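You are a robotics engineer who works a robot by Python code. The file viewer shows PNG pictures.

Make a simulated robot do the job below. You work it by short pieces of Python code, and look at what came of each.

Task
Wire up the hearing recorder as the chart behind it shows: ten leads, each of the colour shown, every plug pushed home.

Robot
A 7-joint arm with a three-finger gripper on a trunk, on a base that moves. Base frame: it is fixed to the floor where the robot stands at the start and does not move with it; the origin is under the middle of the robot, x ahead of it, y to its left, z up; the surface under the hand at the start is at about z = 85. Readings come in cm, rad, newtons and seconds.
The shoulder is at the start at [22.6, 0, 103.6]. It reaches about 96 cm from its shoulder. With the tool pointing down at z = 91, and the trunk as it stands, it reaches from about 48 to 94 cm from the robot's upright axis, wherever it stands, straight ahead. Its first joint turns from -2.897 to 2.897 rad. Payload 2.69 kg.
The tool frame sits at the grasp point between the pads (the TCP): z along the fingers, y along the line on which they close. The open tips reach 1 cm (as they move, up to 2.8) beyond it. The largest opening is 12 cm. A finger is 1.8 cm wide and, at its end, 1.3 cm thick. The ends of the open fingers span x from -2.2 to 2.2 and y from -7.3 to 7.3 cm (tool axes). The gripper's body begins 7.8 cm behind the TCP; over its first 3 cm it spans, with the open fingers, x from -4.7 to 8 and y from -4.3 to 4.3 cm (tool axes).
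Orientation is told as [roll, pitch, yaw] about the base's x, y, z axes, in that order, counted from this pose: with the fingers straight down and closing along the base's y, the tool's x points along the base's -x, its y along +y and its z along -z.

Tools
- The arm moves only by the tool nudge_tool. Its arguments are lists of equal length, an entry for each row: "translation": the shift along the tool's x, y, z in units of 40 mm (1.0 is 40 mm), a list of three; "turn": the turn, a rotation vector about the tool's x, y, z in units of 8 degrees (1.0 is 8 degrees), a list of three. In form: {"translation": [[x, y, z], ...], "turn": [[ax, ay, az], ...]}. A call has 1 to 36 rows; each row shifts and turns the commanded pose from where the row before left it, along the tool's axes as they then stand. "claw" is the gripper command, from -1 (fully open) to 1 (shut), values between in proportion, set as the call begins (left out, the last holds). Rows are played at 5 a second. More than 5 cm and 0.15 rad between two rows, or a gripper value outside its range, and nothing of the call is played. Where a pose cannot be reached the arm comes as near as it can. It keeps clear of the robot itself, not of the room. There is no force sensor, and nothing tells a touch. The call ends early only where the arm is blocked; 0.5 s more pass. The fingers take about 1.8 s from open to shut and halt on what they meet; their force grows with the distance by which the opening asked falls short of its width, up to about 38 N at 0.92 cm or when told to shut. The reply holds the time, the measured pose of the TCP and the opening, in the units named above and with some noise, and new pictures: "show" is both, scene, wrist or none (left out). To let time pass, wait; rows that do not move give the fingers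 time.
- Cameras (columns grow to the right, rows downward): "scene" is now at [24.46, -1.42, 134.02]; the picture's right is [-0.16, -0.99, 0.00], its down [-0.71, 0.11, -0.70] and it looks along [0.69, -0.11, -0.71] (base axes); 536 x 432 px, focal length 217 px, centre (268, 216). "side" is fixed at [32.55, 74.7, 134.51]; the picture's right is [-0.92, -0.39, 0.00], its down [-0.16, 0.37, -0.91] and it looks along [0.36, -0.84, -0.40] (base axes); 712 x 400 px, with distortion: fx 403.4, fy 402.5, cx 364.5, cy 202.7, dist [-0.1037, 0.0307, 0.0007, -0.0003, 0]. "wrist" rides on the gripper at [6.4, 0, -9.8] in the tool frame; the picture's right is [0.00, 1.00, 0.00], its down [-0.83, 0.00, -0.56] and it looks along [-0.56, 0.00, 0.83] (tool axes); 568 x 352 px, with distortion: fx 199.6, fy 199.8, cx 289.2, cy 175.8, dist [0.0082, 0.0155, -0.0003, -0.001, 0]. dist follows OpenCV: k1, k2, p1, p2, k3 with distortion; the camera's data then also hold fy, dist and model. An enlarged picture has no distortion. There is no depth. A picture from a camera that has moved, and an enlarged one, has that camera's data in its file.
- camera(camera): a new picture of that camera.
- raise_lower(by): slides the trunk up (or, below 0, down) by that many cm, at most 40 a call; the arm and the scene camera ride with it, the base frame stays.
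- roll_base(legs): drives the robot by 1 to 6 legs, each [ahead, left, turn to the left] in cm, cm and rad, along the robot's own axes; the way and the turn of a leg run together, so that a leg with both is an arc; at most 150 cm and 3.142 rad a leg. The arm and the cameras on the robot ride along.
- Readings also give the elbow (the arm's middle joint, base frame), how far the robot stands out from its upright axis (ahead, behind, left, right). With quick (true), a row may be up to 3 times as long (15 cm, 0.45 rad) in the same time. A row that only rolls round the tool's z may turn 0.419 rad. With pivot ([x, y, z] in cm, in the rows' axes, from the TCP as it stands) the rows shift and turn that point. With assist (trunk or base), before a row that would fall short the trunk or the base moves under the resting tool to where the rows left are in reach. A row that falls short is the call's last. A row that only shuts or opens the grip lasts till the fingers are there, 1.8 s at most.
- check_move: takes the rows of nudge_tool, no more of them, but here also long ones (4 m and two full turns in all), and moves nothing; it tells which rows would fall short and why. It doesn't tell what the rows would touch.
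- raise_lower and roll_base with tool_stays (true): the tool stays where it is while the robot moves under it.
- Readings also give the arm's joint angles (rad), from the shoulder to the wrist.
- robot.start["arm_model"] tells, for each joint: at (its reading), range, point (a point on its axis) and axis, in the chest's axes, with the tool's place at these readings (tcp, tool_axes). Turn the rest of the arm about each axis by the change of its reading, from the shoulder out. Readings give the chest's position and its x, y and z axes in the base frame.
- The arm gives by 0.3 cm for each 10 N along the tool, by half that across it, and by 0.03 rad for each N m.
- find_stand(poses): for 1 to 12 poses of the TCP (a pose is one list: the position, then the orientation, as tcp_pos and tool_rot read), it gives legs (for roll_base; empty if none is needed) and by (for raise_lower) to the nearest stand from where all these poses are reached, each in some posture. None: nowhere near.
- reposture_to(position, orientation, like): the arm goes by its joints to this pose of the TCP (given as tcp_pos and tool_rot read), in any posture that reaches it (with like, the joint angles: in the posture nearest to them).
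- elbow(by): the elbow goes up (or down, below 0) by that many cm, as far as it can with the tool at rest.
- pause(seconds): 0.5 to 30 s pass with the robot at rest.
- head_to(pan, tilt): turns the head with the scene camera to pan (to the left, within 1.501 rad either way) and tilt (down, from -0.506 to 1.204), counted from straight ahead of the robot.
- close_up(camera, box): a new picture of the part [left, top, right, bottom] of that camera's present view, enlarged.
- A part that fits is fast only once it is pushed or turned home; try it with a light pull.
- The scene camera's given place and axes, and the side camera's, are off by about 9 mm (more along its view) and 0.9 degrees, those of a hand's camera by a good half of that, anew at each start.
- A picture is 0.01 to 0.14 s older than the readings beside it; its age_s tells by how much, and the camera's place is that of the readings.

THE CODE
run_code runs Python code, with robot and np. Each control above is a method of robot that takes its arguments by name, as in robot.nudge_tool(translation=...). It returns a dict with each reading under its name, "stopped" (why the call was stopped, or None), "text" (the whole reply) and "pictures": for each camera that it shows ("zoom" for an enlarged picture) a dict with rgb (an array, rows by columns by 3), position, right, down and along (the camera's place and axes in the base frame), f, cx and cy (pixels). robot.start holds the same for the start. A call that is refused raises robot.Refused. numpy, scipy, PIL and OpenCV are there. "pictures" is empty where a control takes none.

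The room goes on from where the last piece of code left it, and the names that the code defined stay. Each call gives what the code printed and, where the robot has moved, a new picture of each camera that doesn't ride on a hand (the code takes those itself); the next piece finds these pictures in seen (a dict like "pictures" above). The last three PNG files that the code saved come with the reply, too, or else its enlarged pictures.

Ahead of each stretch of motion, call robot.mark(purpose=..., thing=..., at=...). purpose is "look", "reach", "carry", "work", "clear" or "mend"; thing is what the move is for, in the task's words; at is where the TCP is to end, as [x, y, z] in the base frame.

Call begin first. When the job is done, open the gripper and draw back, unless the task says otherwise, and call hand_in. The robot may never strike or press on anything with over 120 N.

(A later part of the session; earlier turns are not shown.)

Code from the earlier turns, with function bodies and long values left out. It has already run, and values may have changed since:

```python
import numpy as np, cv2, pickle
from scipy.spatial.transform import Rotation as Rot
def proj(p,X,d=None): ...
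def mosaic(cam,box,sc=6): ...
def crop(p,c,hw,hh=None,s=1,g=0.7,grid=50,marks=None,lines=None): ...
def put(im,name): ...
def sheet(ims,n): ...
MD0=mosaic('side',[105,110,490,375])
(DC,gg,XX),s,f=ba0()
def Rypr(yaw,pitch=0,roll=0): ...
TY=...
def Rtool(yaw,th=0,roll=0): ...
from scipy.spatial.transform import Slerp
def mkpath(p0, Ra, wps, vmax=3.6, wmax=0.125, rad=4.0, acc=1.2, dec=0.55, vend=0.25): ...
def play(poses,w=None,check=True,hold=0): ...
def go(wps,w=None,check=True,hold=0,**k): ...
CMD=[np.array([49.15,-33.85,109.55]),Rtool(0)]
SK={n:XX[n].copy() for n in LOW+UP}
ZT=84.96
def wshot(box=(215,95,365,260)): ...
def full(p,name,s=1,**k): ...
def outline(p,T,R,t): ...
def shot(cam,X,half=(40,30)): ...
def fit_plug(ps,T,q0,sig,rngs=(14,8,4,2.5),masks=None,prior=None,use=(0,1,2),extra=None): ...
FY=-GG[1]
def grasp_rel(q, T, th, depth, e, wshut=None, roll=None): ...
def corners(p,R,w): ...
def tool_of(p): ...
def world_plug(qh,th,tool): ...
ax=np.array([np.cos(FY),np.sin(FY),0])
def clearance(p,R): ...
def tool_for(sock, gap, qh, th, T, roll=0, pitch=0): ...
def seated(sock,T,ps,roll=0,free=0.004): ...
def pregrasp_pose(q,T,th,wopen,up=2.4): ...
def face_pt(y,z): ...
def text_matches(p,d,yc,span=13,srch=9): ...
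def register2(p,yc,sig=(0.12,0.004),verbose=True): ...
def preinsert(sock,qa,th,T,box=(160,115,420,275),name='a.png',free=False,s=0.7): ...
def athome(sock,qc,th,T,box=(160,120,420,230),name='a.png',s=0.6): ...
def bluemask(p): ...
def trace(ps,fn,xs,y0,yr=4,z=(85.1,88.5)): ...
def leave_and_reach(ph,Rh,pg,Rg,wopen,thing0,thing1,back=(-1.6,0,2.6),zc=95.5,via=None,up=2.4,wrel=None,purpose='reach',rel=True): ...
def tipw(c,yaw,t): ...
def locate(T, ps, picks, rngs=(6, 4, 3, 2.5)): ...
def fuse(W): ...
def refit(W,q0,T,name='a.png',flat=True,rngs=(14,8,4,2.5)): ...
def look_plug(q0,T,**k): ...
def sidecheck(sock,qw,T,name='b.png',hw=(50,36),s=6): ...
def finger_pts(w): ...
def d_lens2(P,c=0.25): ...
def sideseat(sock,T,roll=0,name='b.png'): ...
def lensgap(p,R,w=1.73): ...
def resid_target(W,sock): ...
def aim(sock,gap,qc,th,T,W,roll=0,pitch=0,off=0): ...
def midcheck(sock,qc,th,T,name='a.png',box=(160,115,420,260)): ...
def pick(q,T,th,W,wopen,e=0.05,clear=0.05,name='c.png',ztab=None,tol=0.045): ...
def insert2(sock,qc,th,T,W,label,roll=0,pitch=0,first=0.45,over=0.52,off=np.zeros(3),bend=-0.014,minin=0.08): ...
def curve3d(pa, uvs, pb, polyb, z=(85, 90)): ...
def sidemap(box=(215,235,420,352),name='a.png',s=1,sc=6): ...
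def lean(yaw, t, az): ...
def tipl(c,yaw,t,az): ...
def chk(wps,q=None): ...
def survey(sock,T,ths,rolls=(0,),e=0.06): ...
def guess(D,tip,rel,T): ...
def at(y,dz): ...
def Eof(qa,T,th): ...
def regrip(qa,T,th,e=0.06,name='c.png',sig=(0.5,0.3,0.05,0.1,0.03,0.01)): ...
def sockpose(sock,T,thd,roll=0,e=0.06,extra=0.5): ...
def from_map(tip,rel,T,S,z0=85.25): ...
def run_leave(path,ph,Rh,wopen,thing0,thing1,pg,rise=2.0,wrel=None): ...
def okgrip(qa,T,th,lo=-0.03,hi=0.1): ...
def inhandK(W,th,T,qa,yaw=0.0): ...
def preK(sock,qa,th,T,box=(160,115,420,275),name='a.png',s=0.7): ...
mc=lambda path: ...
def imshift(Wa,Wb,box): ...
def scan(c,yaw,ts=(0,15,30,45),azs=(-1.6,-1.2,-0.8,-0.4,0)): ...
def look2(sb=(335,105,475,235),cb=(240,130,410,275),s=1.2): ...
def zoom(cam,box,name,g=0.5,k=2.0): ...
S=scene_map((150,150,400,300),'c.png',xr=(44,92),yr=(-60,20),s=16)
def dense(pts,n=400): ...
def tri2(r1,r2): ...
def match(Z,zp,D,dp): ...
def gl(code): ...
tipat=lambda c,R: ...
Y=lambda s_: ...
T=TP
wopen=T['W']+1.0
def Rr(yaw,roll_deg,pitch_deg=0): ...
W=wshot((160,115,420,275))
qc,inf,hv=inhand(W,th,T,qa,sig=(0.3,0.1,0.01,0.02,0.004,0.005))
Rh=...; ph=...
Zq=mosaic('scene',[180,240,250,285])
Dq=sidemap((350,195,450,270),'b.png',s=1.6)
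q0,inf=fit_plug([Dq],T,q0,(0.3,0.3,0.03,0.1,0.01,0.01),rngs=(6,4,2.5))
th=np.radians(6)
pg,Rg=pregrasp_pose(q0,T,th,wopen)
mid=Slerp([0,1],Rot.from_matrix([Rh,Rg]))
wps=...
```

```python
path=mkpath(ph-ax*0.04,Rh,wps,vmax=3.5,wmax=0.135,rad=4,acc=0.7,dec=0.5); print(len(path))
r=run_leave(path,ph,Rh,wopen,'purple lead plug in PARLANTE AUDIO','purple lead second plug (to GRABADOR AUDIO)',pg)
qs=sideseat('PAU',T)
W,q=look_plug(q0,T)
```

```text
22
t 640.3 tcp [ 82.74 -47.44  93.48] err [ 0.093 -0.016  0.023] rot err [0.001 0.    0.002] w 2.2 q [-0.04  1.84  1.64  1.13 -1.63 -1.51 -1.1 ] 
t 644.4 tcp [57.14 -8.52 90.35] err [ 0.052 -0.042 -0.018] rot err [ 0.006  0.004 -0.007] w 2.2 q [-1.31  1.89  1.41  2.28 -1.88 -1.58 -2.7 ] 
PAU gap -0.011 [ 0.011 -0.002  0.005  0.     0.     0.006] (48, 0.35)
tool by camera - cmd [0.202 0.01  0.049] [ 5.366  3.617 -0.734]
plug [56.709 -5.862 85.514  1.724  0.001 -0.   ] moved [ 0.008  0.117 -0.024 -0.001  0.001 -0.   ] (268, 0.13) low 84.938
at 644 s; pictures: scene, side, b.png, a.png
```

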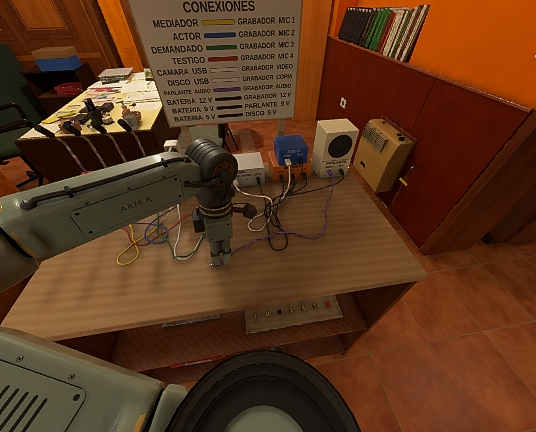

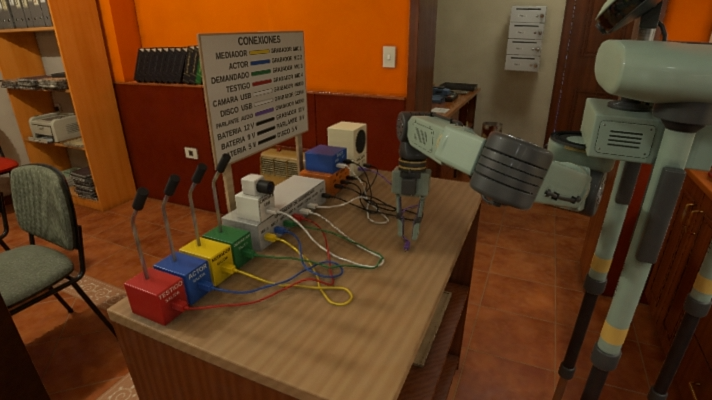

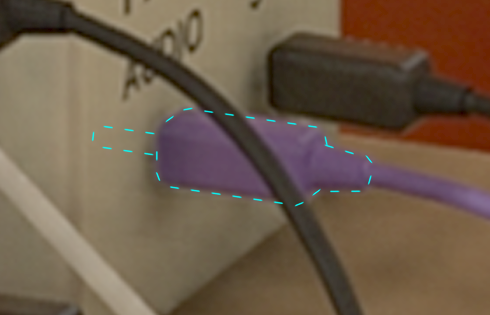

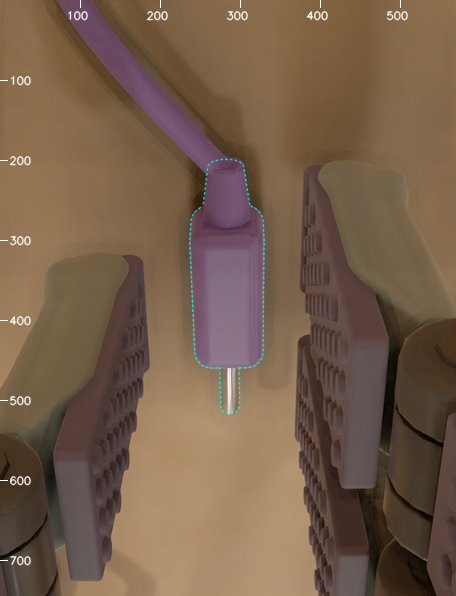

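```python
qa=pick(q,T,th,W,wopen,e=0.02); okgrip(qa,T,th)
```

```text
depth 0.22
t 645.4 tcp [57.17 -8.37 88.13] err [ 0.159 -0.06   0.175] rot err [ 0.003  0.001 -0.005] w 2.2 q [-1.31  1.86  1.46  2.3  -1.82 -1.55 -2.72] 
tool by camera - cmd [0.13 0.03 0.16] [4.983 3.118 1.103]
open: vs plan [-0.026  0.004 -0.089  0.     0.     0.   ] (254, 0.28) e -0.006
t 646.4 tcp [57.18 -8.38 88.13] err [ 0.169 -0.07   0.175] rot err [ 0.003  0.001 -0.005] w 1.19 q [-1.31  1.86  1.46  2.3  -1.82 -1.55 -2.72] 
tool by camera - cmd [0.132 0.028 0.159] [4.813 2.943 1.077]
in hand [ 2.494 -0.011 -2.544 -0.    -0.001 -0.002] vs plan [ 0.006 -0.011 -0.097 -0.    -0.001 -0.002] (252, 0.32) e 0.026
grip ok True
at 646 s; pictures: scene, side, c.png
```

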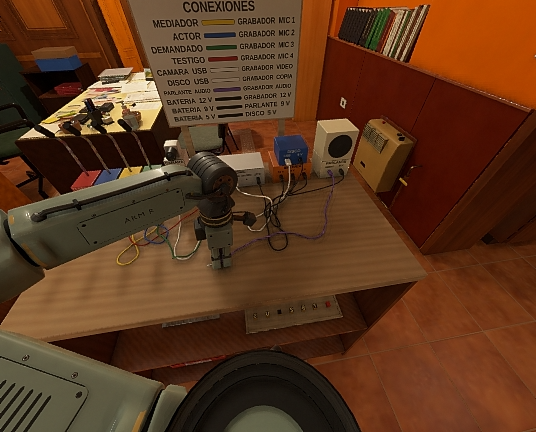

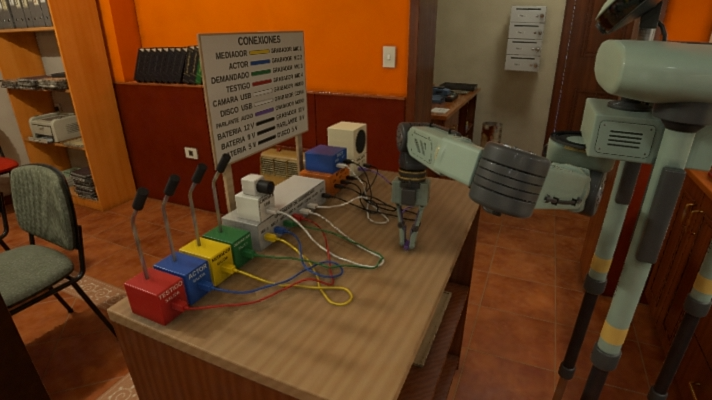

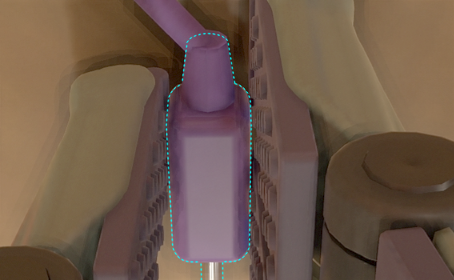

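```python
Z=mosaic('scene',[228,172,288,212]); Z['d']=S['d'].copy(); full(Z,'a.png',s=2.0,grid=100,g=0.6)
D=sidemap((300,190,385,235),'b.png',s=1.8)
pi_,Ri=tool_for('GAU',0.7,qa,th,T); print(np.round(corners(pi_,Ri,1.2),2))
```

```text
[[ 83.04 -18.28  87.9 ]
 [ 83.04 -19.58  87.89]
 [ 84.83 -18.27  88.08]
 [ 84.83 -19.57  88.08]
 [ 81.74 -17.08  87.76]
 [ 81.74 -15.78  87.77]
 [ 83.53 -17.08  87.95]
 [ 83.53 -15.78  87.95]
 [ 84.33 -17.08  88.03]
 [ 84.32 -15.78  88.04]
 [ 86.12 -17.07  88.22]
 [ 86.11 -15.77  88.22]]
at 646 s; pictures: a.png, b.png
```

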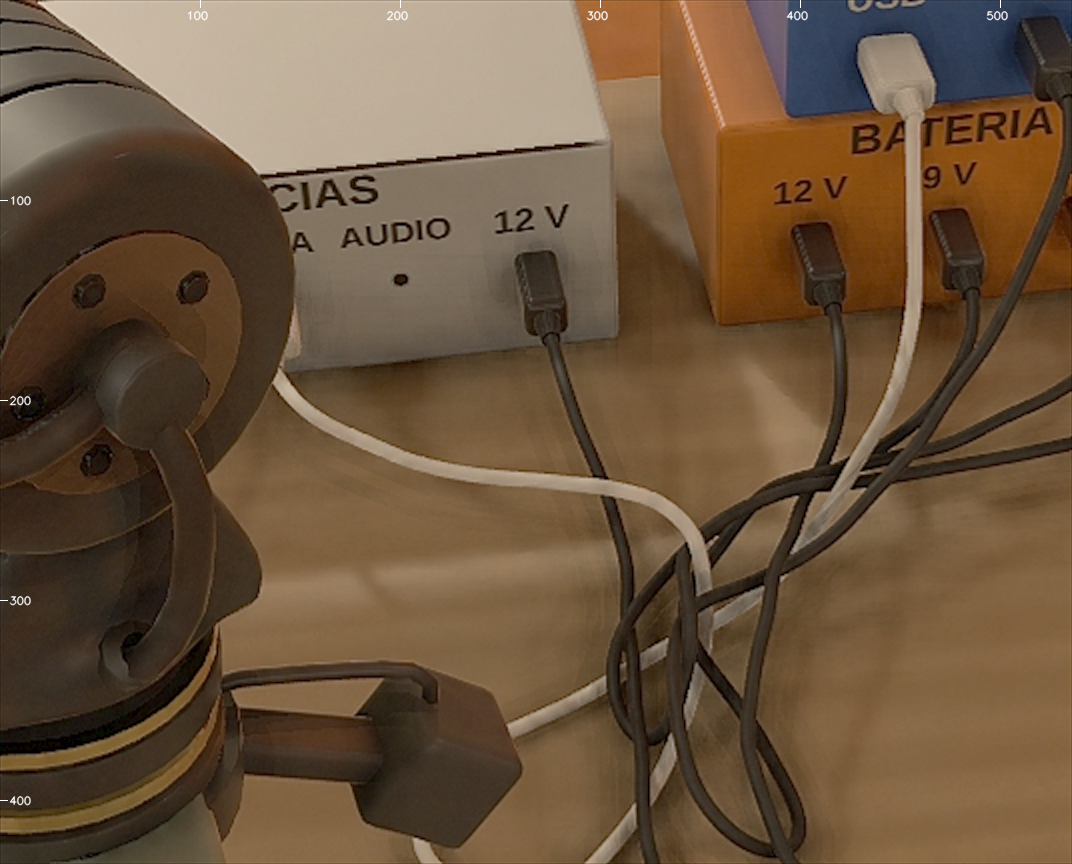

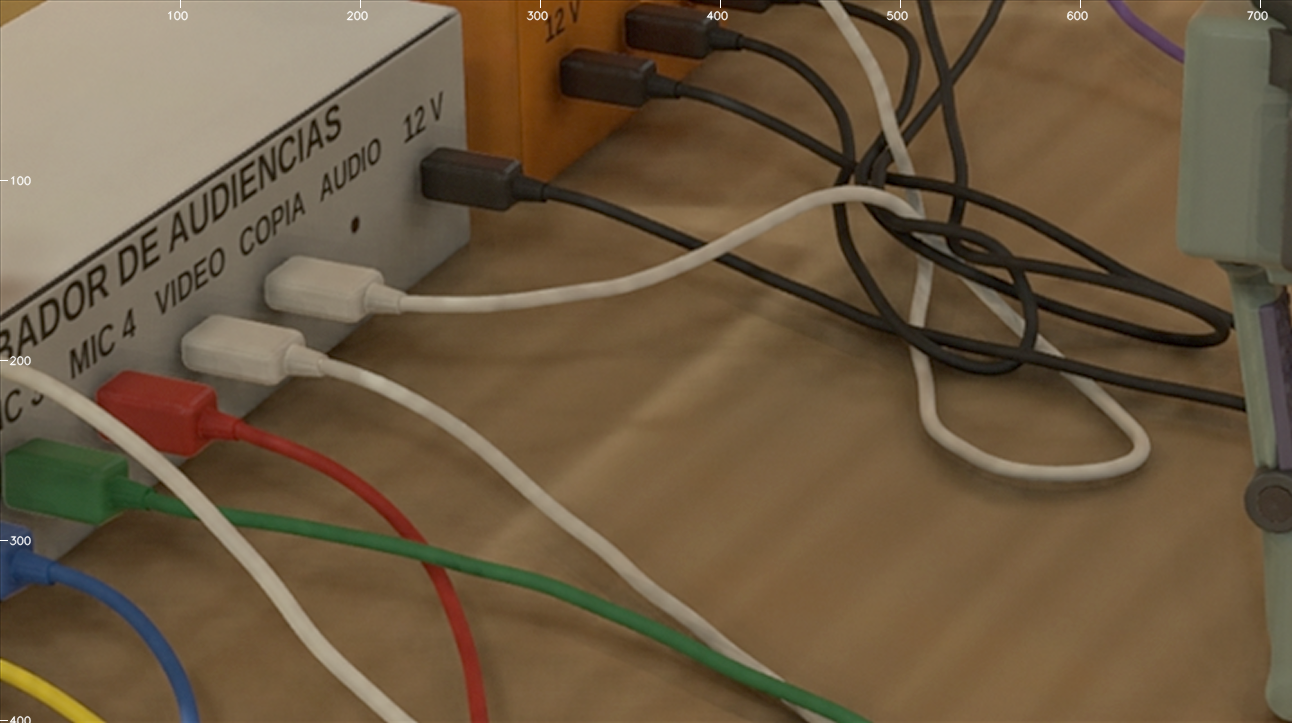

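```python
match(Z,np.array([(285,390),(320,420),(360,440),(400,458),(450,471),(520,481),(600,487)])/2,D,np.array([(405,303),(470,304),(550,298),(620,284),(690,258),(750,228),(810,201),(860,194)])/1.8)
p0=CMD[0].copy(); y_=q[3]
wps=[(p0+[0.5,-0.3,4.0],Rtool(y_*0.93,th)),(np.array([70,-14,95.5]),Rtool(y_*0.35,th)),(pi_+[-4.2,0,3.6],Rtool(0.05,th)),(pi_+[-0.9,0,1.6],Ri),(pi_,Ri)]
chk(wps)
```

```text
[142. 195.] [([83.39, -14.03, 88.17], np.float64(0.0), [247.0, 169.0])]
[160. 210.] [([81.94, -14.91, 88.13], np.float64(0.0), [284.0, 168.0])]
[180. 220.] [([81.01, -15.94, 88.03], np.float64(0.01), [312.0, 165.0])]
[200. 229.] [([79.91, -16.96, 88.15], np.float64(0.0), [343.0, 158.0])]
[225. 236.] [([78.78, -18.23, 88.44], np.float64(0.0), [377.0, 146.0])]
[260. 240.] [([76.97, -19.96, 89.34], np.float64(0.0), [427.0, 121.0])]
[300. 244.] [([76.66, -22.03, 89.1], np.float64(0.0), [452.0, 111.0])]
[57.5 -8.6 92. ] [-1.31  1.9   1.36  2.26 -1.9  -1.61 -2.58] 0.0 0.27
[ 70.  -14.   95.5] [-0.98  1.85  1.37  1.89 -1.8  -1.66 -1.55] 0.0 0.31
[ 79.5 -17.7  94.3] [-0.75  1.81  1.45  1.56 -1.73 -1.63 -0.88] 0.0 0.36
[ 82.8 -17.7  92.3] [-0.68  1.78  1.49  1.43 -1.69 -1.6  -0.77] 0.0 0.39
[ 83.7 -17.7  90.7] [-0.66  1.75  1.51  1.4  -1.67 -1.59 -0.75] 0.0 0.41
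at 646 s; pictures: none, as the robot has not moved
```

```python
pi_,Ri=tool_for('GAU',0.65,qa,th,T)
wps=[(p0+[0.5,-0.3,4.0],Rtool(y_*0.93,th)),(np.array([70,-14,95.5]),Rtool(y_*0.35,th)),(pi_+[-4.0,0,3.8],Rtool(0.05,th)),(pi_+[-0.6,0,1.8],Ri),(pi_,Ri)]
robot.mark(purpose='carry',thing='purple lead second plug to GRABADOR AUDIO',at=tool_for('GAU',-T['pl'],qa,th,T)[0].tolist())
r=go(wps,vmax=2.7,wmax=0.12,rad=3,acc=0.6,dec=0.4,vend=0.15); print(r['width'])
W,qc,qw=preinsert('GAU',qa,th,T)
c_=proj(W,qw[:3],W['d']); put(crop(W,c_-[0,20],110,150,s=2.6,g=0.5,grid=0,lines=outline(W,T,Rypr(*qw[3:]),qw[:3]),marks=[proj(W,SK['GAU'],W['d'])]),'c.png')
Dk=sidecheck('GAU',qw,T)
```

```text
t 651.5 tcp [ 83.7  -17.77  90.91] err [-0.001 -0.086  0.25 ] rot err [-0.    -0.005 -0.003] w 1.19 q [-0.66  1.71  1.46  1.4  -1.62 -1.62 -0.75] 
1.19
tool by camera - cmd [-0.068 -0.038  0.308] [-0.111 -5.527  0.54 ]
reg ['GAU'] [0.17] labels 30 med 0.26 y -23.1 -8.7 [ 0.003 -0.022  0.141] [-0.292 -0.348  0.059]
in hand [ 2.523 -0.01  -2.575 -0.    -0.002 -0.003] shift [ 0.029  0.001 -0.031  0.    -0.001 -0.   ] (282, 0.4) e 0.055
tool-cmd [ 0.008 -0.039  0.188] [-0.34  -5.818  0.271]
tip-socket [-0.598 -0.039  0.181] ypr [ 0.003 -0.007 -0.001]
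at 652 s; pictures: scene, side, a.png, c.png, b.png
```

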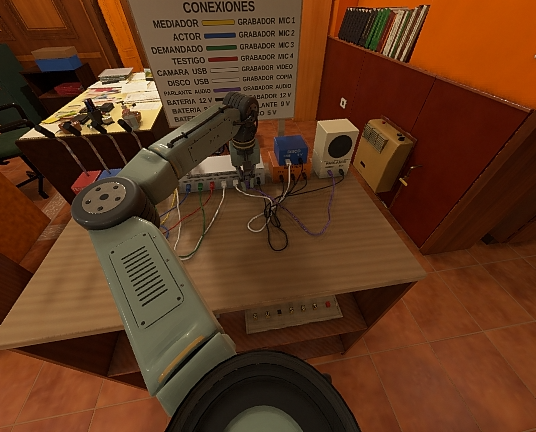

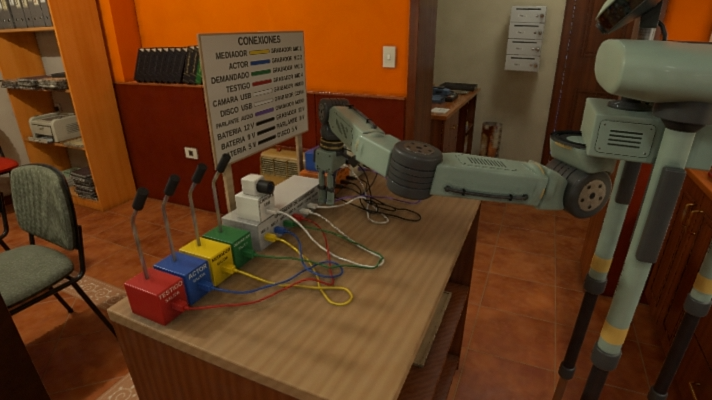

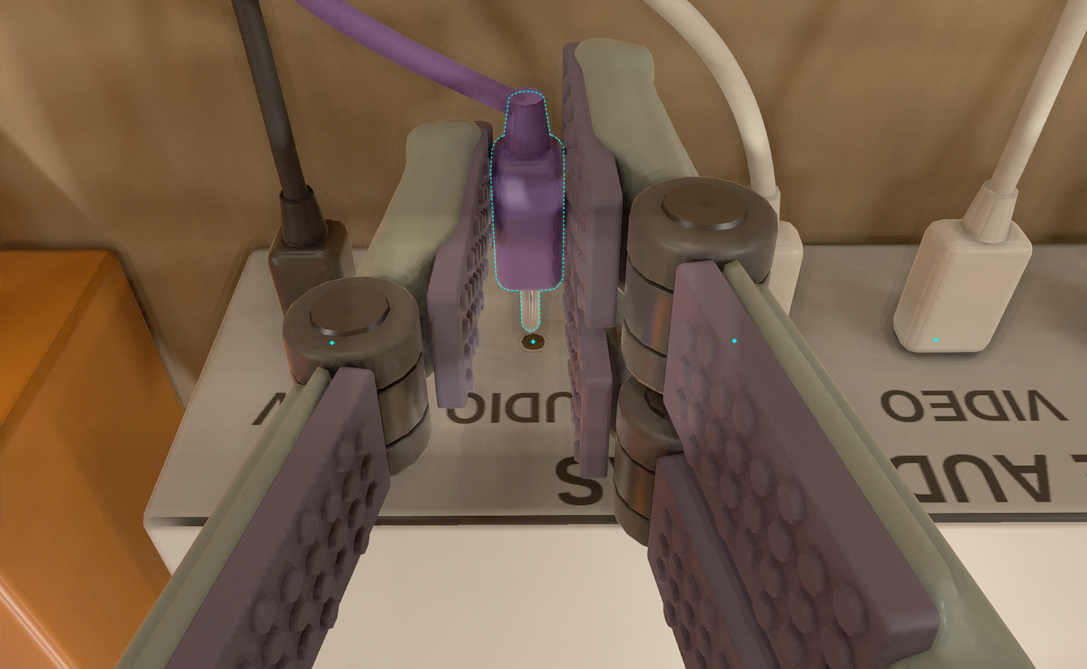

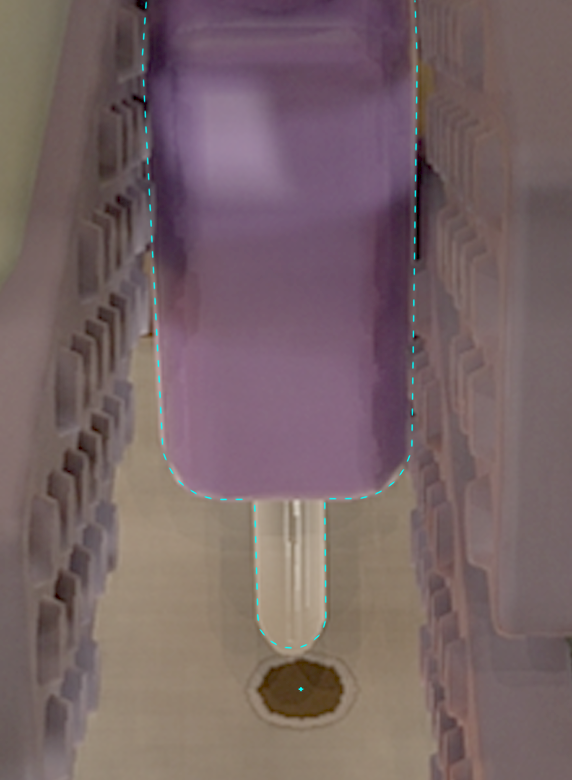

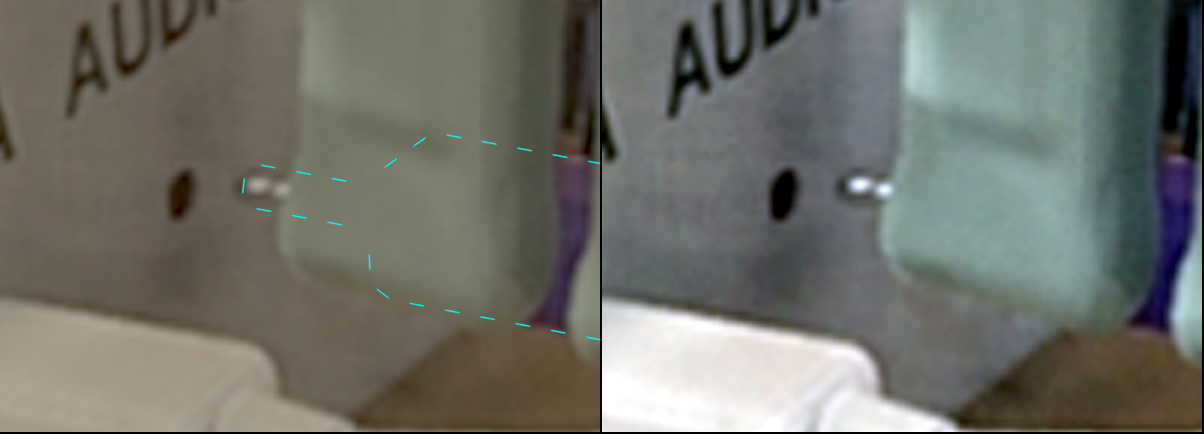

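```python
robot.mark(purpose='work',thing='purple lead second plug into GRABADOR AUDIO',at=tool_for('GAU',-T['pl'],qc,th,T)[0].tolist())
Aq=lambda g:aim('GAU',g,qc,th,T,W,0,0,np.array([0,0,0.04]))
play(mkpath(CMD[0],CMD[1],[Aq(0.25)],vmax=0.2,acc=0.1,dec=0.1,vend=0.1))
W=wshot((160,115,420,275)); register2(W,SK['GAU'][1])
tl=tool_of(W); print('tool-cmd',tl[0]-CMD[0],Rot.from_matrix(tl[1]@CMD[1].T).as_rotvec()*1000)
qw=world_plug(qc,th,tl); print('tip-socket',qw[:3]+Rypr(*qw[3:])[:,0]*T['pl']-SK['GAU'],qw[3:])
c_=proj(W,qw[:3],W['d']); put(crop(W,c_-[0,20],110,150,s=2.6,g=0.5,grid=0,lines=outline(W,T,Rypr(*qw[3:]),qw[:3]),marks=[proj(W,SK['GAU'],W['d'])]),'c.png')
Dk=sidecheck('GAU',qw,T)
```

```text
t 652.6 tcp [ 84.11 -17.77  90.6 ] err [ 0.043 -0.124  0.054] rot err [ 0.001 -0.001 -0.003] w 1.19 q [-0.65  1.71  1.47  1.37 -1.61 -1.63 -0.74] 
tool by camera - cmd [ 0.22  -0.075  0.083] [-0.885 -3.026  2.638]
no sockets ['GAU']
reg [] [] labels 27 med 0.2 y -23.1 -8.7 [ 0.046 -0.157 -0.145] [1.915 1.71  1.981]
tool-cmd [-0.01 -0.01  0.08] [ 1.693 -1.109  2.198]
tip-socket [-0.28   0.041 -0.086] [0.005 0.005 0.002]
no sockets []
at 653 s; pictures: scene, side, c.png, b.png
```

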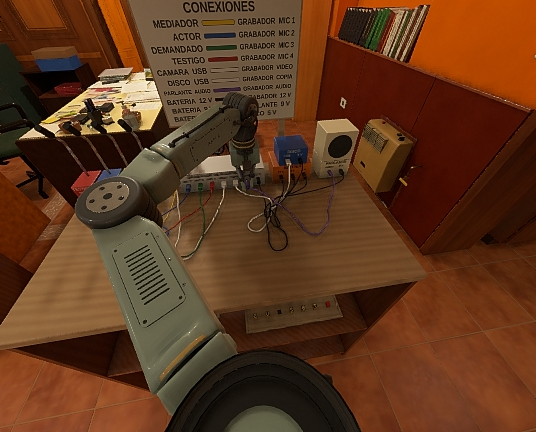

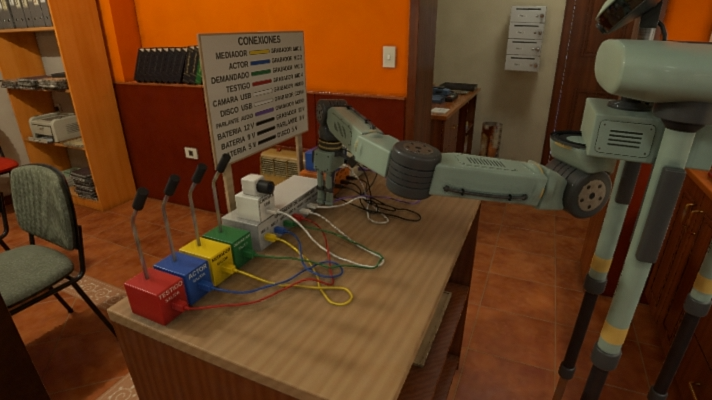

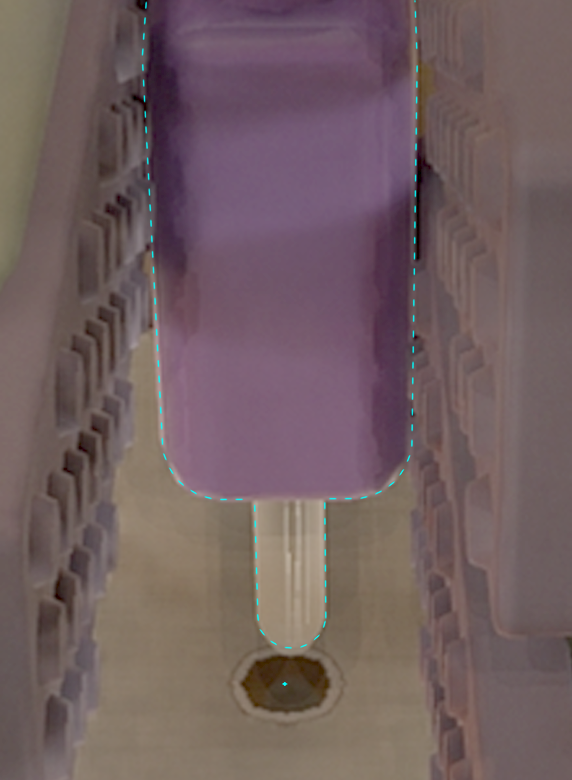

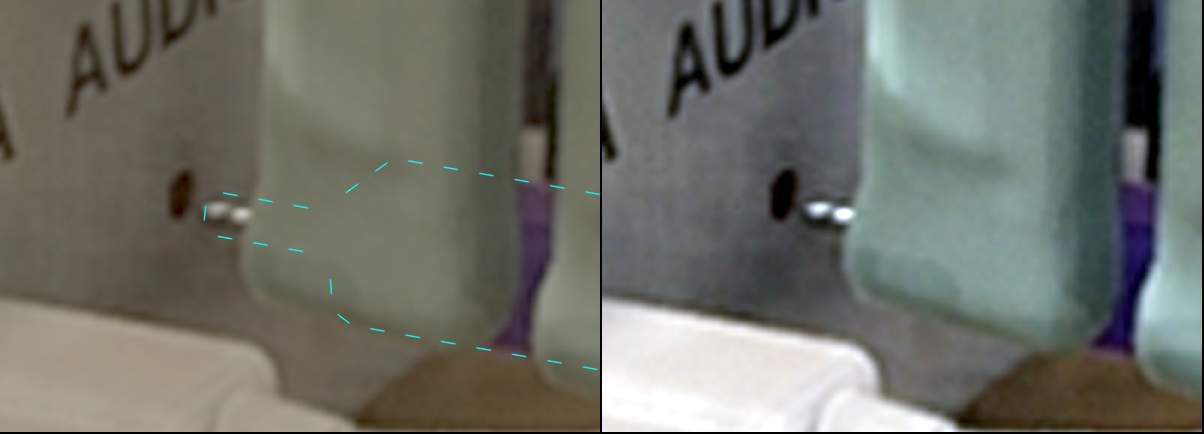

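```python
ph,Rh,A=insert2('GAU',qc,th,T,W,'purple lead second plug into GRABADOR AUDIO',first=0.55,over=0.5,bend=-0.01,off=np.array([0,0.008,0.025]),minin=0.2)
if ph is not None: W2,qd,qw=athome('GAU',qc,th,T)
```

```text
t 653.7 tcp [ 84.74 -17.64  90.72] err [-0.132  0.024  0.101] rot err [0.001 0.004 0.001] w 1.19 q [-0.63  1.7   1.47  1.34 -1.61 -1.63 -0.72] 
tool by camera - cmd [-0.035 -0.135  0.121] [1.669 2.345 5.438]
no sockets []
reg [] [] labels 28 med 0.25 y -23.1 -8.7 [ 0.109 -0.088 -0.043] [1.247 0.947 2.162]
shift in hand [ 0.008 -0.003 -0.001  0.    -0.    -0.001] (233, 0.55)
tool-cmd [-0.143 -0.015  0.088] [3.782 3.594 4.385]
tip-socket [0.414 0.016 0.014] [ 0.005 -0.     0.001]
t 655.0 tcp [ 85.71 -17.74  90.89] err [-0.402 -0.079  0.29 ] rot err [ 0.001  0.014 -0.002] w 1.19 q [-0.6   1.72  1.48  1.29 -1.62 -1.62 -0.69] 
tool by camera - cmd [-0.367  0.029  0.169] [ 1.502 12.967  3.9  ]
no sockets []
reg [] [] labels 27 med 0.24 y -23.1 -9.3 [-0.04  -0.079 -0.032] [1.515 0.529 2.488]
shift in hand [ 0.007 -0.004 -0.     0.003  0.     0.001] (233, 0.52)
tool-cmd [-0.462 -0.006  0.131] [ 3.502 14.484  2.329]
face-socket [0.016 0.015 0.023] [0.006 0.006 0.003] {}
GAU gap -0.038 [0.038 0.009 0.    0.    0.    0.004] (232, 0.54)
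at 655 s; pictures: scene, side, b.png, a.png
```

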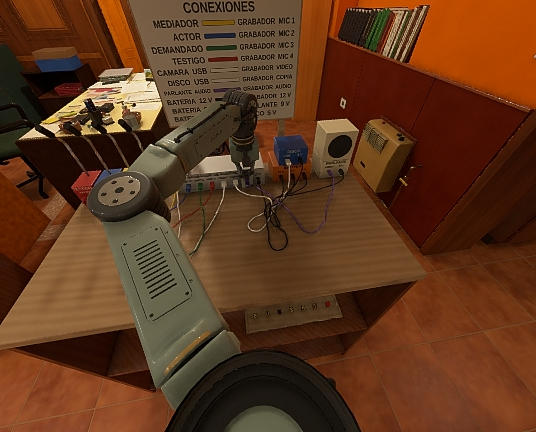

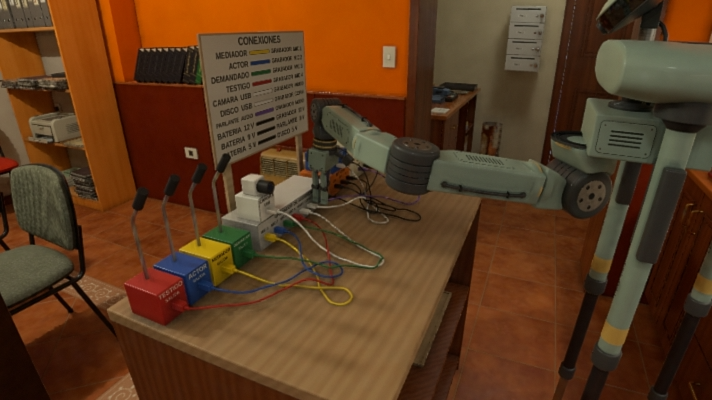

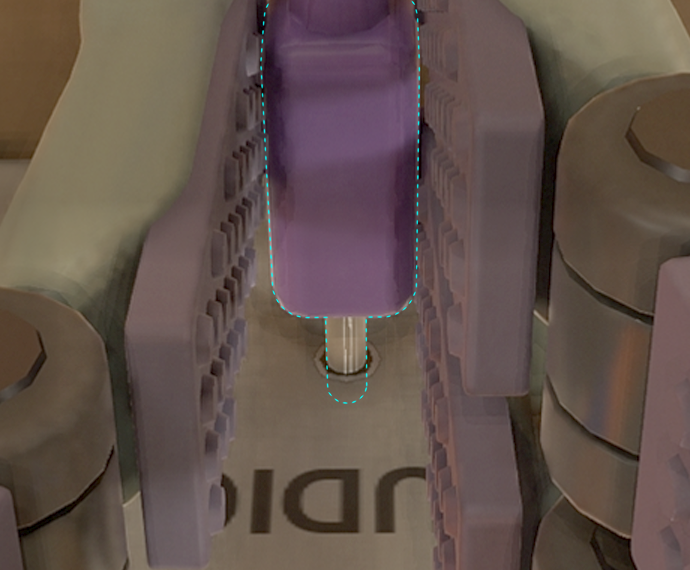

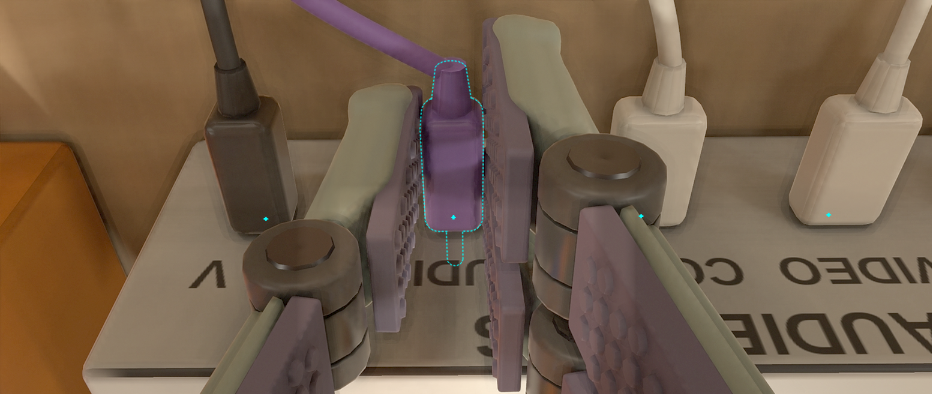

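```python
pe=np.array([60,-17.7,102.0])
wps=[(ph+[-1.4,0,2.8],Rh),(np.array([77,-17.7,98.0]),Rh),(pe,Rh)]
chk(wps)
path=mkpath(ph-ax*0.04,Rh,wps,vmax=3.0,rad=3,acc=0.7,dec=0.5)
k_=next(i for i,(p_,R_) in enumerate(path) if p_[2]>ph[2]+3.5)+1
robot.mark(purpose='clear',thing='purple lead plug in GRABADOR AUDIO',at=pe.tolist())
play([(ph-ax*0.04,Rh)]*3+path[:k_],w=wopen,check=False); r=play(path[k_:],w=8.0)
print(r['stopped'],r['width'])
TT=dict(TES='J',ACT='J',MED='J',DEM='J',M1='J',M2='J',M3='J',M4='J',CAM='W',VID='W',COP='W',DUS='W',GAU='P',PAU='P',G12='K',B12='K',B9='K',B5='K',P9='K',D5='K')
RO=dict(M1=-9,M2=9,M3=8); ims=[]
for nm,t_ in TT.items():
    Tt=TY[t_]; Dd=shot('side',SK[nm]+[-2,0,0],(40,25)); qs=seated(nm,Tt,[Dd],roll=np.radians(RO.get(nm,0)))
    c_=proj(Dd,SK[nm]+[-1.5,0,0],Dd['d']); im=crop(Dd,c_,75,45,s=2.2,lines=outline(Dd,Tt,Rypr(*qs[3:]),qs[:3]),g=0.6,grid=0); ims.append(im)
put(sheet(ims,4),'a.png')
```

```text
[ 84.2 -17.7  93.4] [-0.64  1.79  1.49  1.34 -1.7  -1.62 -0.72] 0.0 0.38
[ 77.  -17.7  98. ] [-0.79  1.85  1.38  1.61 -1.79 -1.68 -0.86] 0.0 0.31
[ 60.  -17.7 102. ] [-1.08  1.9   1.11  2.12 -2.01 -1.72 -1.16] 0.0 0.26
t 656.9 tcp [ 81.01 -17.68  95.68] err [-0.069 -0.001  0.251] rot err [ 0.001 -0.001 -0.003] w 2.17 q [-0.71  1.79  1.41  1.47 -1.7  -1.68 -0.79] 
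t 659.1 tcp [ 59.88 -17.74 101.99] err [-0.12 -0.04 -0.01] rot err [ 0.003 -0.002 -0.003] w 8.03 q [-1.06  1.86  1.09  2.12 -1.98 -1.77 -1.18] 
None 8.03
TES gap -0.048 [ 0.048  0.003 -0.005 -0.     0.    -0.001] (99, 0.59)
ACT gap 0.028 [-0.028 -0.005  0.005  0.     0.     0.   ] (93, 0.23)
MED gap -0.015 [ 0.015 -0.004  0.005  0.     0.     0.021] (86, 0.13)
DEM gap -0.041 [ 0.041 -0.003  0.004  0.     0.     0.001] (80, 0.17)
M1 gap 0.005 [-0.005  0.003 -0.005 -0.    -0.     0.001] (75, 0.06)
M2 gap -0.004 [ 0.004 -0.002  0.003 -0.     0.     0.002] (72, 0.13)
M3 gap -0.008 [ 0.008 -0.003  0.005  0.     0.     0.008] (69, 0.26)
M4 gap -0.024 [ 0.024 -0.     0.001  0.     0.     0.   ] (63, 0.24)
CAM gap -0.023 [ 0.023  0.003 -0.005 -0.    -0.    -0.02 ] (64, 0.15)
VID gap -0.037 [ 0.037 -0.002  0.003  0.     0.    -0.02 ] (57, 0.13)
COP gap -0.034 [ 0.034 -0.005  0.01   0.     0.001 -0.01 ] (54, 0.29)
DUS gap -0.069 [ 0.069 -0.002  0.005  0.     0.    -0.023] (51, 0.16)
GAU gap -0.018 [ 0.018 -0.004  0.009  0.     0.001  0.006] (56, 0.27)
PAU gap -0.004 [ 0.004 -0.002  0.004  0.     0.     0.003] (48, 0.31)
G12 gap 0.023 [-0.023 -0.002  0.005  0.     0.    -0.018] (55, 0.11)
B12 gap 0.002 [-0.002 -0.001  0.002  0.     0.    -0.004] (52, 0.1)
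B9 gap 0.014 [-0.014  0.    -0.001 -0.    -0.    -0.   ] (51, 0.18)
B5 gap 0.005 [-0.005 -0.003  0.007  0.     0.     0.006] (50, 0.27)
P9 gap 0.11 [-0.11   0.002 -0.005 -0.    -0.    -0.017] (45, 0.31)
D5 gap 0.01 [-0.01   0.    -0.001 -0.    -0.    -0.022] (51, 0.25)
at 659 s; pictures: scene, side, a.png
```

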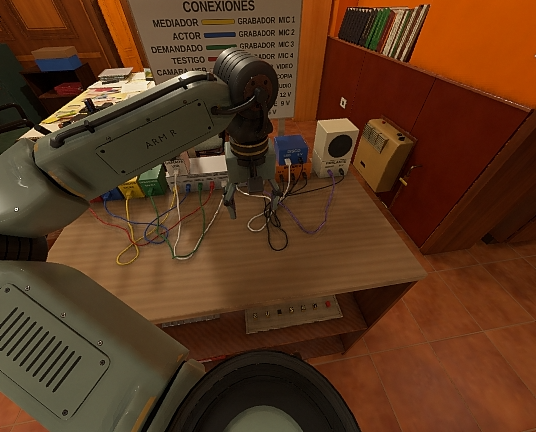

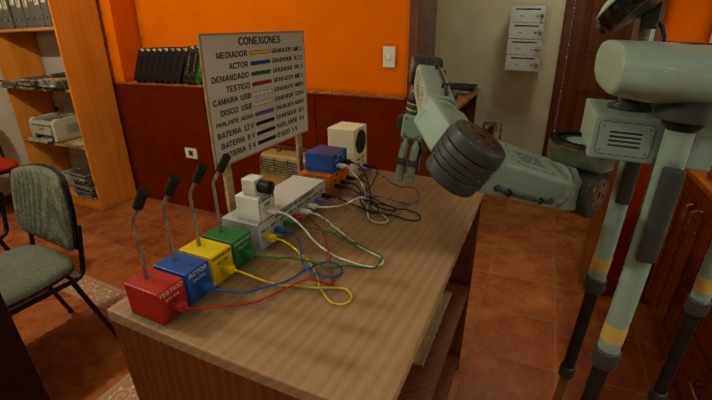

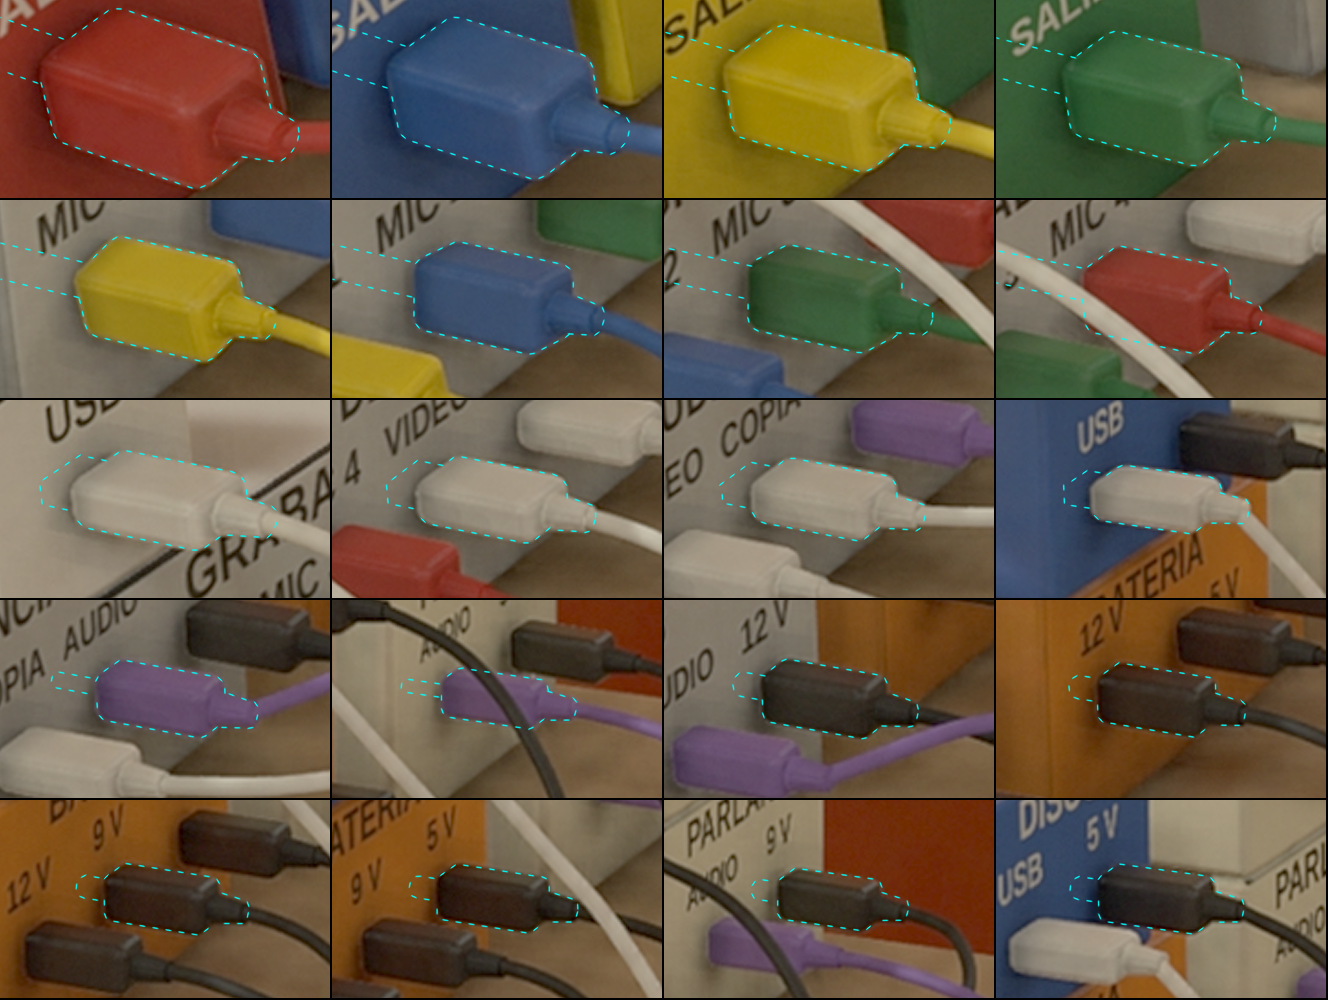

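```python
print({k:np.round(SK[k],3).tolist() for k in ['B12','B9','B5','PAU','P9','G12','GAU','D5','DUS']}, FY)
import os,glob
fs=sorted(glob.glob('*_zoom.png'),key=lambda s:int(s.split('_')[0])); print(os.getcwd(),len(fs),fs[-3:])
ims=[]
for nm in ['P9','B5','B12','PAU']:
    Tt=TY[TT[nm]]; Dd=shot('side',SK[nm]+[-2,0,0],(40,25)); Zz=shot('scene',SK[nm]+[-2,0,0],(25,20)); Zz['d']=S['d'].copy()
    q0=np.array([*SK[nm],0,0,0]); qq,inf=fit_plug([Dd,Zz],Tt,q0,(1,1,1,0.01,0.01,0.01),rngs=(5,3,2.5)); print(nm,qq-q0,inf)
    if nm in('P9','B5'):
        ims+=[crop(Dd,proj(Dd,SK[nm]+[-1.2,0,0],Dd['d']),55,40,s=6,g=0.5,grid=0),crop(Zz,proj(Zz,SK[nm]+[-1.2,0,0],Zz['d']),55,40,s=6,g=0.5,grid=0)]
put(sheet(ims,2),'a.png')
```

```text
{'B12': [88.182, -29.97, 88.116], 'B9': [88.194, -34.169, 88.116], 'B5': [88.207, -38.369, 88.116], 'PAU': [88.235, -47.966, 88.115], 'P9': [88.247, -52.365, 88.116], 'G12': [88.159, -21.676, 88.115], 'GAU': [88.146, -17.675, 88.114], 'D5': [88.209, -36.367, 94.315], 'DUS': [88.182, -31.968, 94.321]} 0.002818546447293667
/workdir/runs/start0 0 []
P9 [-0.193  0.161  0.029 -0.001 -0.001 -0.   ] (89, 0.28)
B5 [-0.048  0.035  0.047 -0.    -0.     0.   ] (88, 0.12)
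B12 [-0.035  0.024  0.02  -0.001 -0.001 -0.   ] (96, 0.12)
PAU [-0.027  0.026  0.036 -0.     0.    -0.   ] (86, 0.13)
at 659 s; pictures: a.png
```

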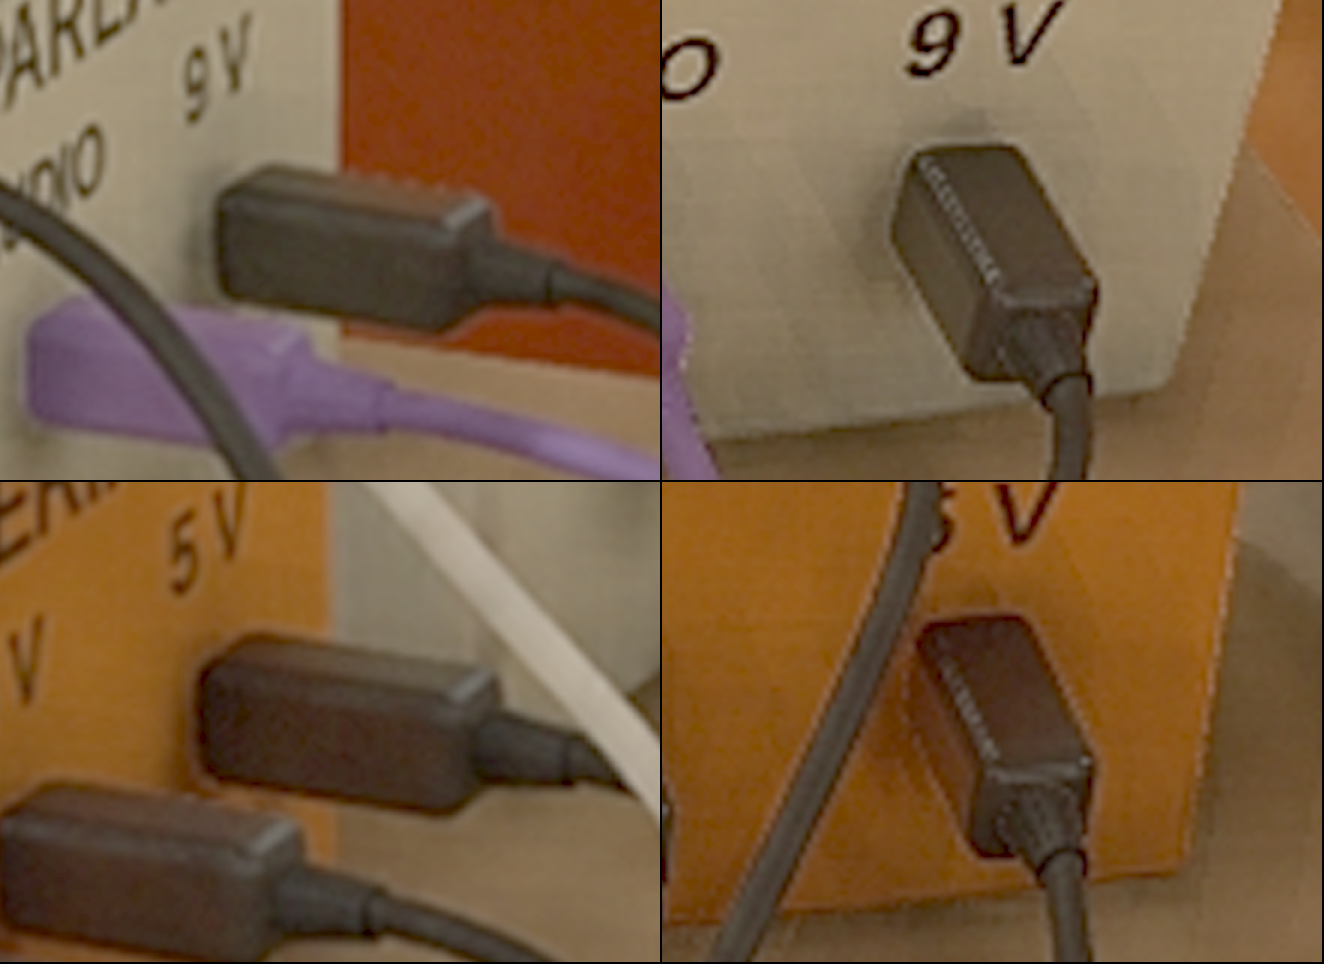

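```python
nm='P9'; Tt=TY['K']
Dd=shot('side',SK[nm]+[-2,0,0],(40,25)); Zz=shot('scene',SK[nm]+[-2,0,0],(25,20)); Zz['d']=S['d'].copy()
q0=np.array([*SK[nm],0,0,0])
for sg in [(1,1,1,0.1,0.1,0.1),(1,0.02,0.02,0.1,0.1,0.1)]:
    qq,inf=fit_plug([Dd,Zz],Tt,q0,sg,rngs=(5,3,2.5)); print(nm,qq-q0,inf)
cands={k:v for k,v in globals().items() if isinstance(v,dict) and 'rgb' in v and 'd' in v}
for k_,v_ in cands.items():
    try:
        c_=proj(v_,SK[nm]+[-1.5,0,0],v_['d']); h_,w_=v_['rgb'].shape[:2]
        if 50<c_[0]<w_-50 and 30<c_[1]<h_-30: print(k_,np.round(v_['position'],1),round(v_['f']),np.round(c_))
    except Exception as e_: pass
# the empty socket, from the first pictures
c_=proj(MD0,SK[nm]+[-1.2,0,0],MD0.get('d',DC['D'])); 
put(sheet([crop(MD0,c_,70,45,s=5,g=0.6,grid=0,marks=[proj(MD0,SK[n],MD0.get('d',DC['D'])) for n in ('P9','PAU')]),crop(Dd,proj(Dd,SK[nm]+[-1.2,0,0],Dd['d']),70,45,s=5,g=0.6,grid=0,marks=[proj(Dd,SK[n],Dd['d']) for n in ('P9','PAU')],lines=outline(Dd,Tt,Rypr(0,0,0),SK[nm]))],2),'a.png')
```

```text
P9 [-0.199  0.113  0.015 -0.038  0.013 -0.009] (86, 0.25)
P9 [-0.173  0.004 -0.001 -0.086  0.009 -0.017] (85, 0.28)
S0 [ 24.4  -1.4 134.1] 1300 [1080.  232.]
MS0 [ 24.5  -1.4 134. ] 1300 [1920.  344.]
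MD0 [ 32.6  74.7 134.5] 2420 [1669.  364.]
MW0 [ 42.9 -34.  119.4] 1198 [ 624. 1236.]
MS1 [ 24.5  -1.4 134.1] 1300 [1590.  226.]
MW1 [ 64.8  14.6 112.3] 1198 [ 283. 1224.]
_ [ 32.6  74.7 134.5] 2420 [471. 225.]
S [ 24.4 -16.2 134.2] 1300 [1149.  130.]
S1 [ 24.4 -16.2 134.1] 1300 [1270.  225.]
Sp [ 24.3 -16.2 134. ] 1300 [293. 398.]
Wb [ 76.6 -52.5  98.7] 1198 [753. 263.]
Dr [ 32.6  74.7 134.5] 2420 [490. 141.]
Dd [ 32.6  74.7 134.5] 2420 [352. 201.]
Zz [ 24.4 -16.2 134.1] 1300 [265. 211.]
at 659 s; pictures: a.png
```

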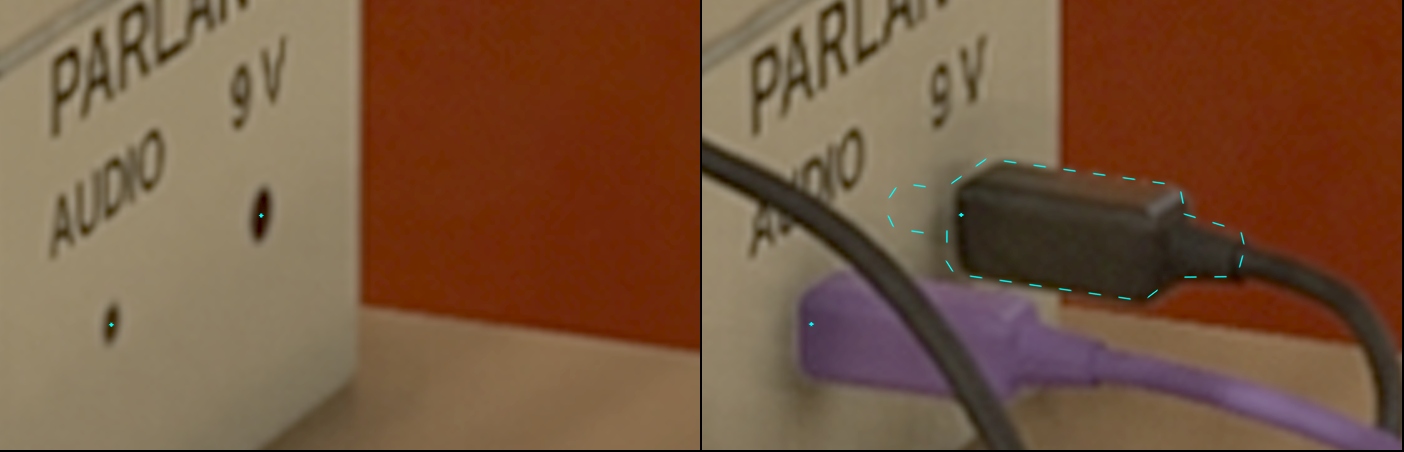

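```python
for k_ in ['Dr','_','Wb','S','S1','Sp']:
    v_=cands[k_]
    try:
        qq,inf=fit_plug([v_],Tt,q0,(1,0.02,0.02,0.1,0.02,0.05),rngs=(5,3,2.5)); print(k_,qq-q0,inf)
    except Exception as e_: print(k_,e_)
ims=[crop(cands[k_],proj(cands[k_],SK[nm]+[-1.2,0,0],cands[k_]['d']),70,45,s=4,g=0.6,grid=0,lines=outline(cands[k_],Tt,Rypr(0,0,0),SK[nm])) for k_ in ['Dr','_','S','S1']]
put(sheet(ims,2),'a.png')
Wb_=cands['Wb']; full(Wb_,'b.png',s=0.6,g=0.6,grid=0,lines=outline(Wb_,Tt,Rypr(0,0,0),SK[nm]))
for thd,dp in [(14,0.3),(15,0.35),(16,0.35),(17,0.35)]:
    p_,R_,qh=grasp_rel(np.array([*SK[nm],FY,0,0]),Tt,np.radians(thd),dp,0.04); print(thd,p_,qh,{k:v for k,v in clearance(p_,R_).items() if v})
```

```text
Dr [-0.125  0.001 -0.001 -0.002  0.001 -0.003] (49, 0.18)
_ [-0.127  0.    -0.001 -0.029 -0.003 -0.002] (54, 0.16)
Wb [-0.057  0.008  0.001 -0.001  0.001 -0.025] (227, 0.29)
S [-0.102  0.003 -0.002 -0.07  -0.003 -0.001] (35, 0.25)
S1 [-0.531  0.    -0.    -0.009 -0.    -0.   ] (10, 0.31)
Sp [-0.524 -0.    -0.    -0.004 -0.     0.   ] (10, 0.37)
14 [ 85.422 -52.373  90.422] [ 2.824  0.    -2.306  0.     0.     0.   ] {'box': {'spk': 0.4}}
15 [ 85.386 -52.373  90.36 ] [ 2.86   0.    -2.245  0.     0.     0.   ] {'box': {'spk': 0.61}}
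16 [ 85.351 -52.373  90.348] [ 2.895  0.    -2.232  0.     0.     0.   ] {'box': {'spk': 0.82}}
17 [ 85.317 -52.373  90.334] [ 2.929  0.    -2.219  0.     0.     0.   ] {'box': {'spk': 1.02}}
at 659 s; pictures: a.png, b.png
```

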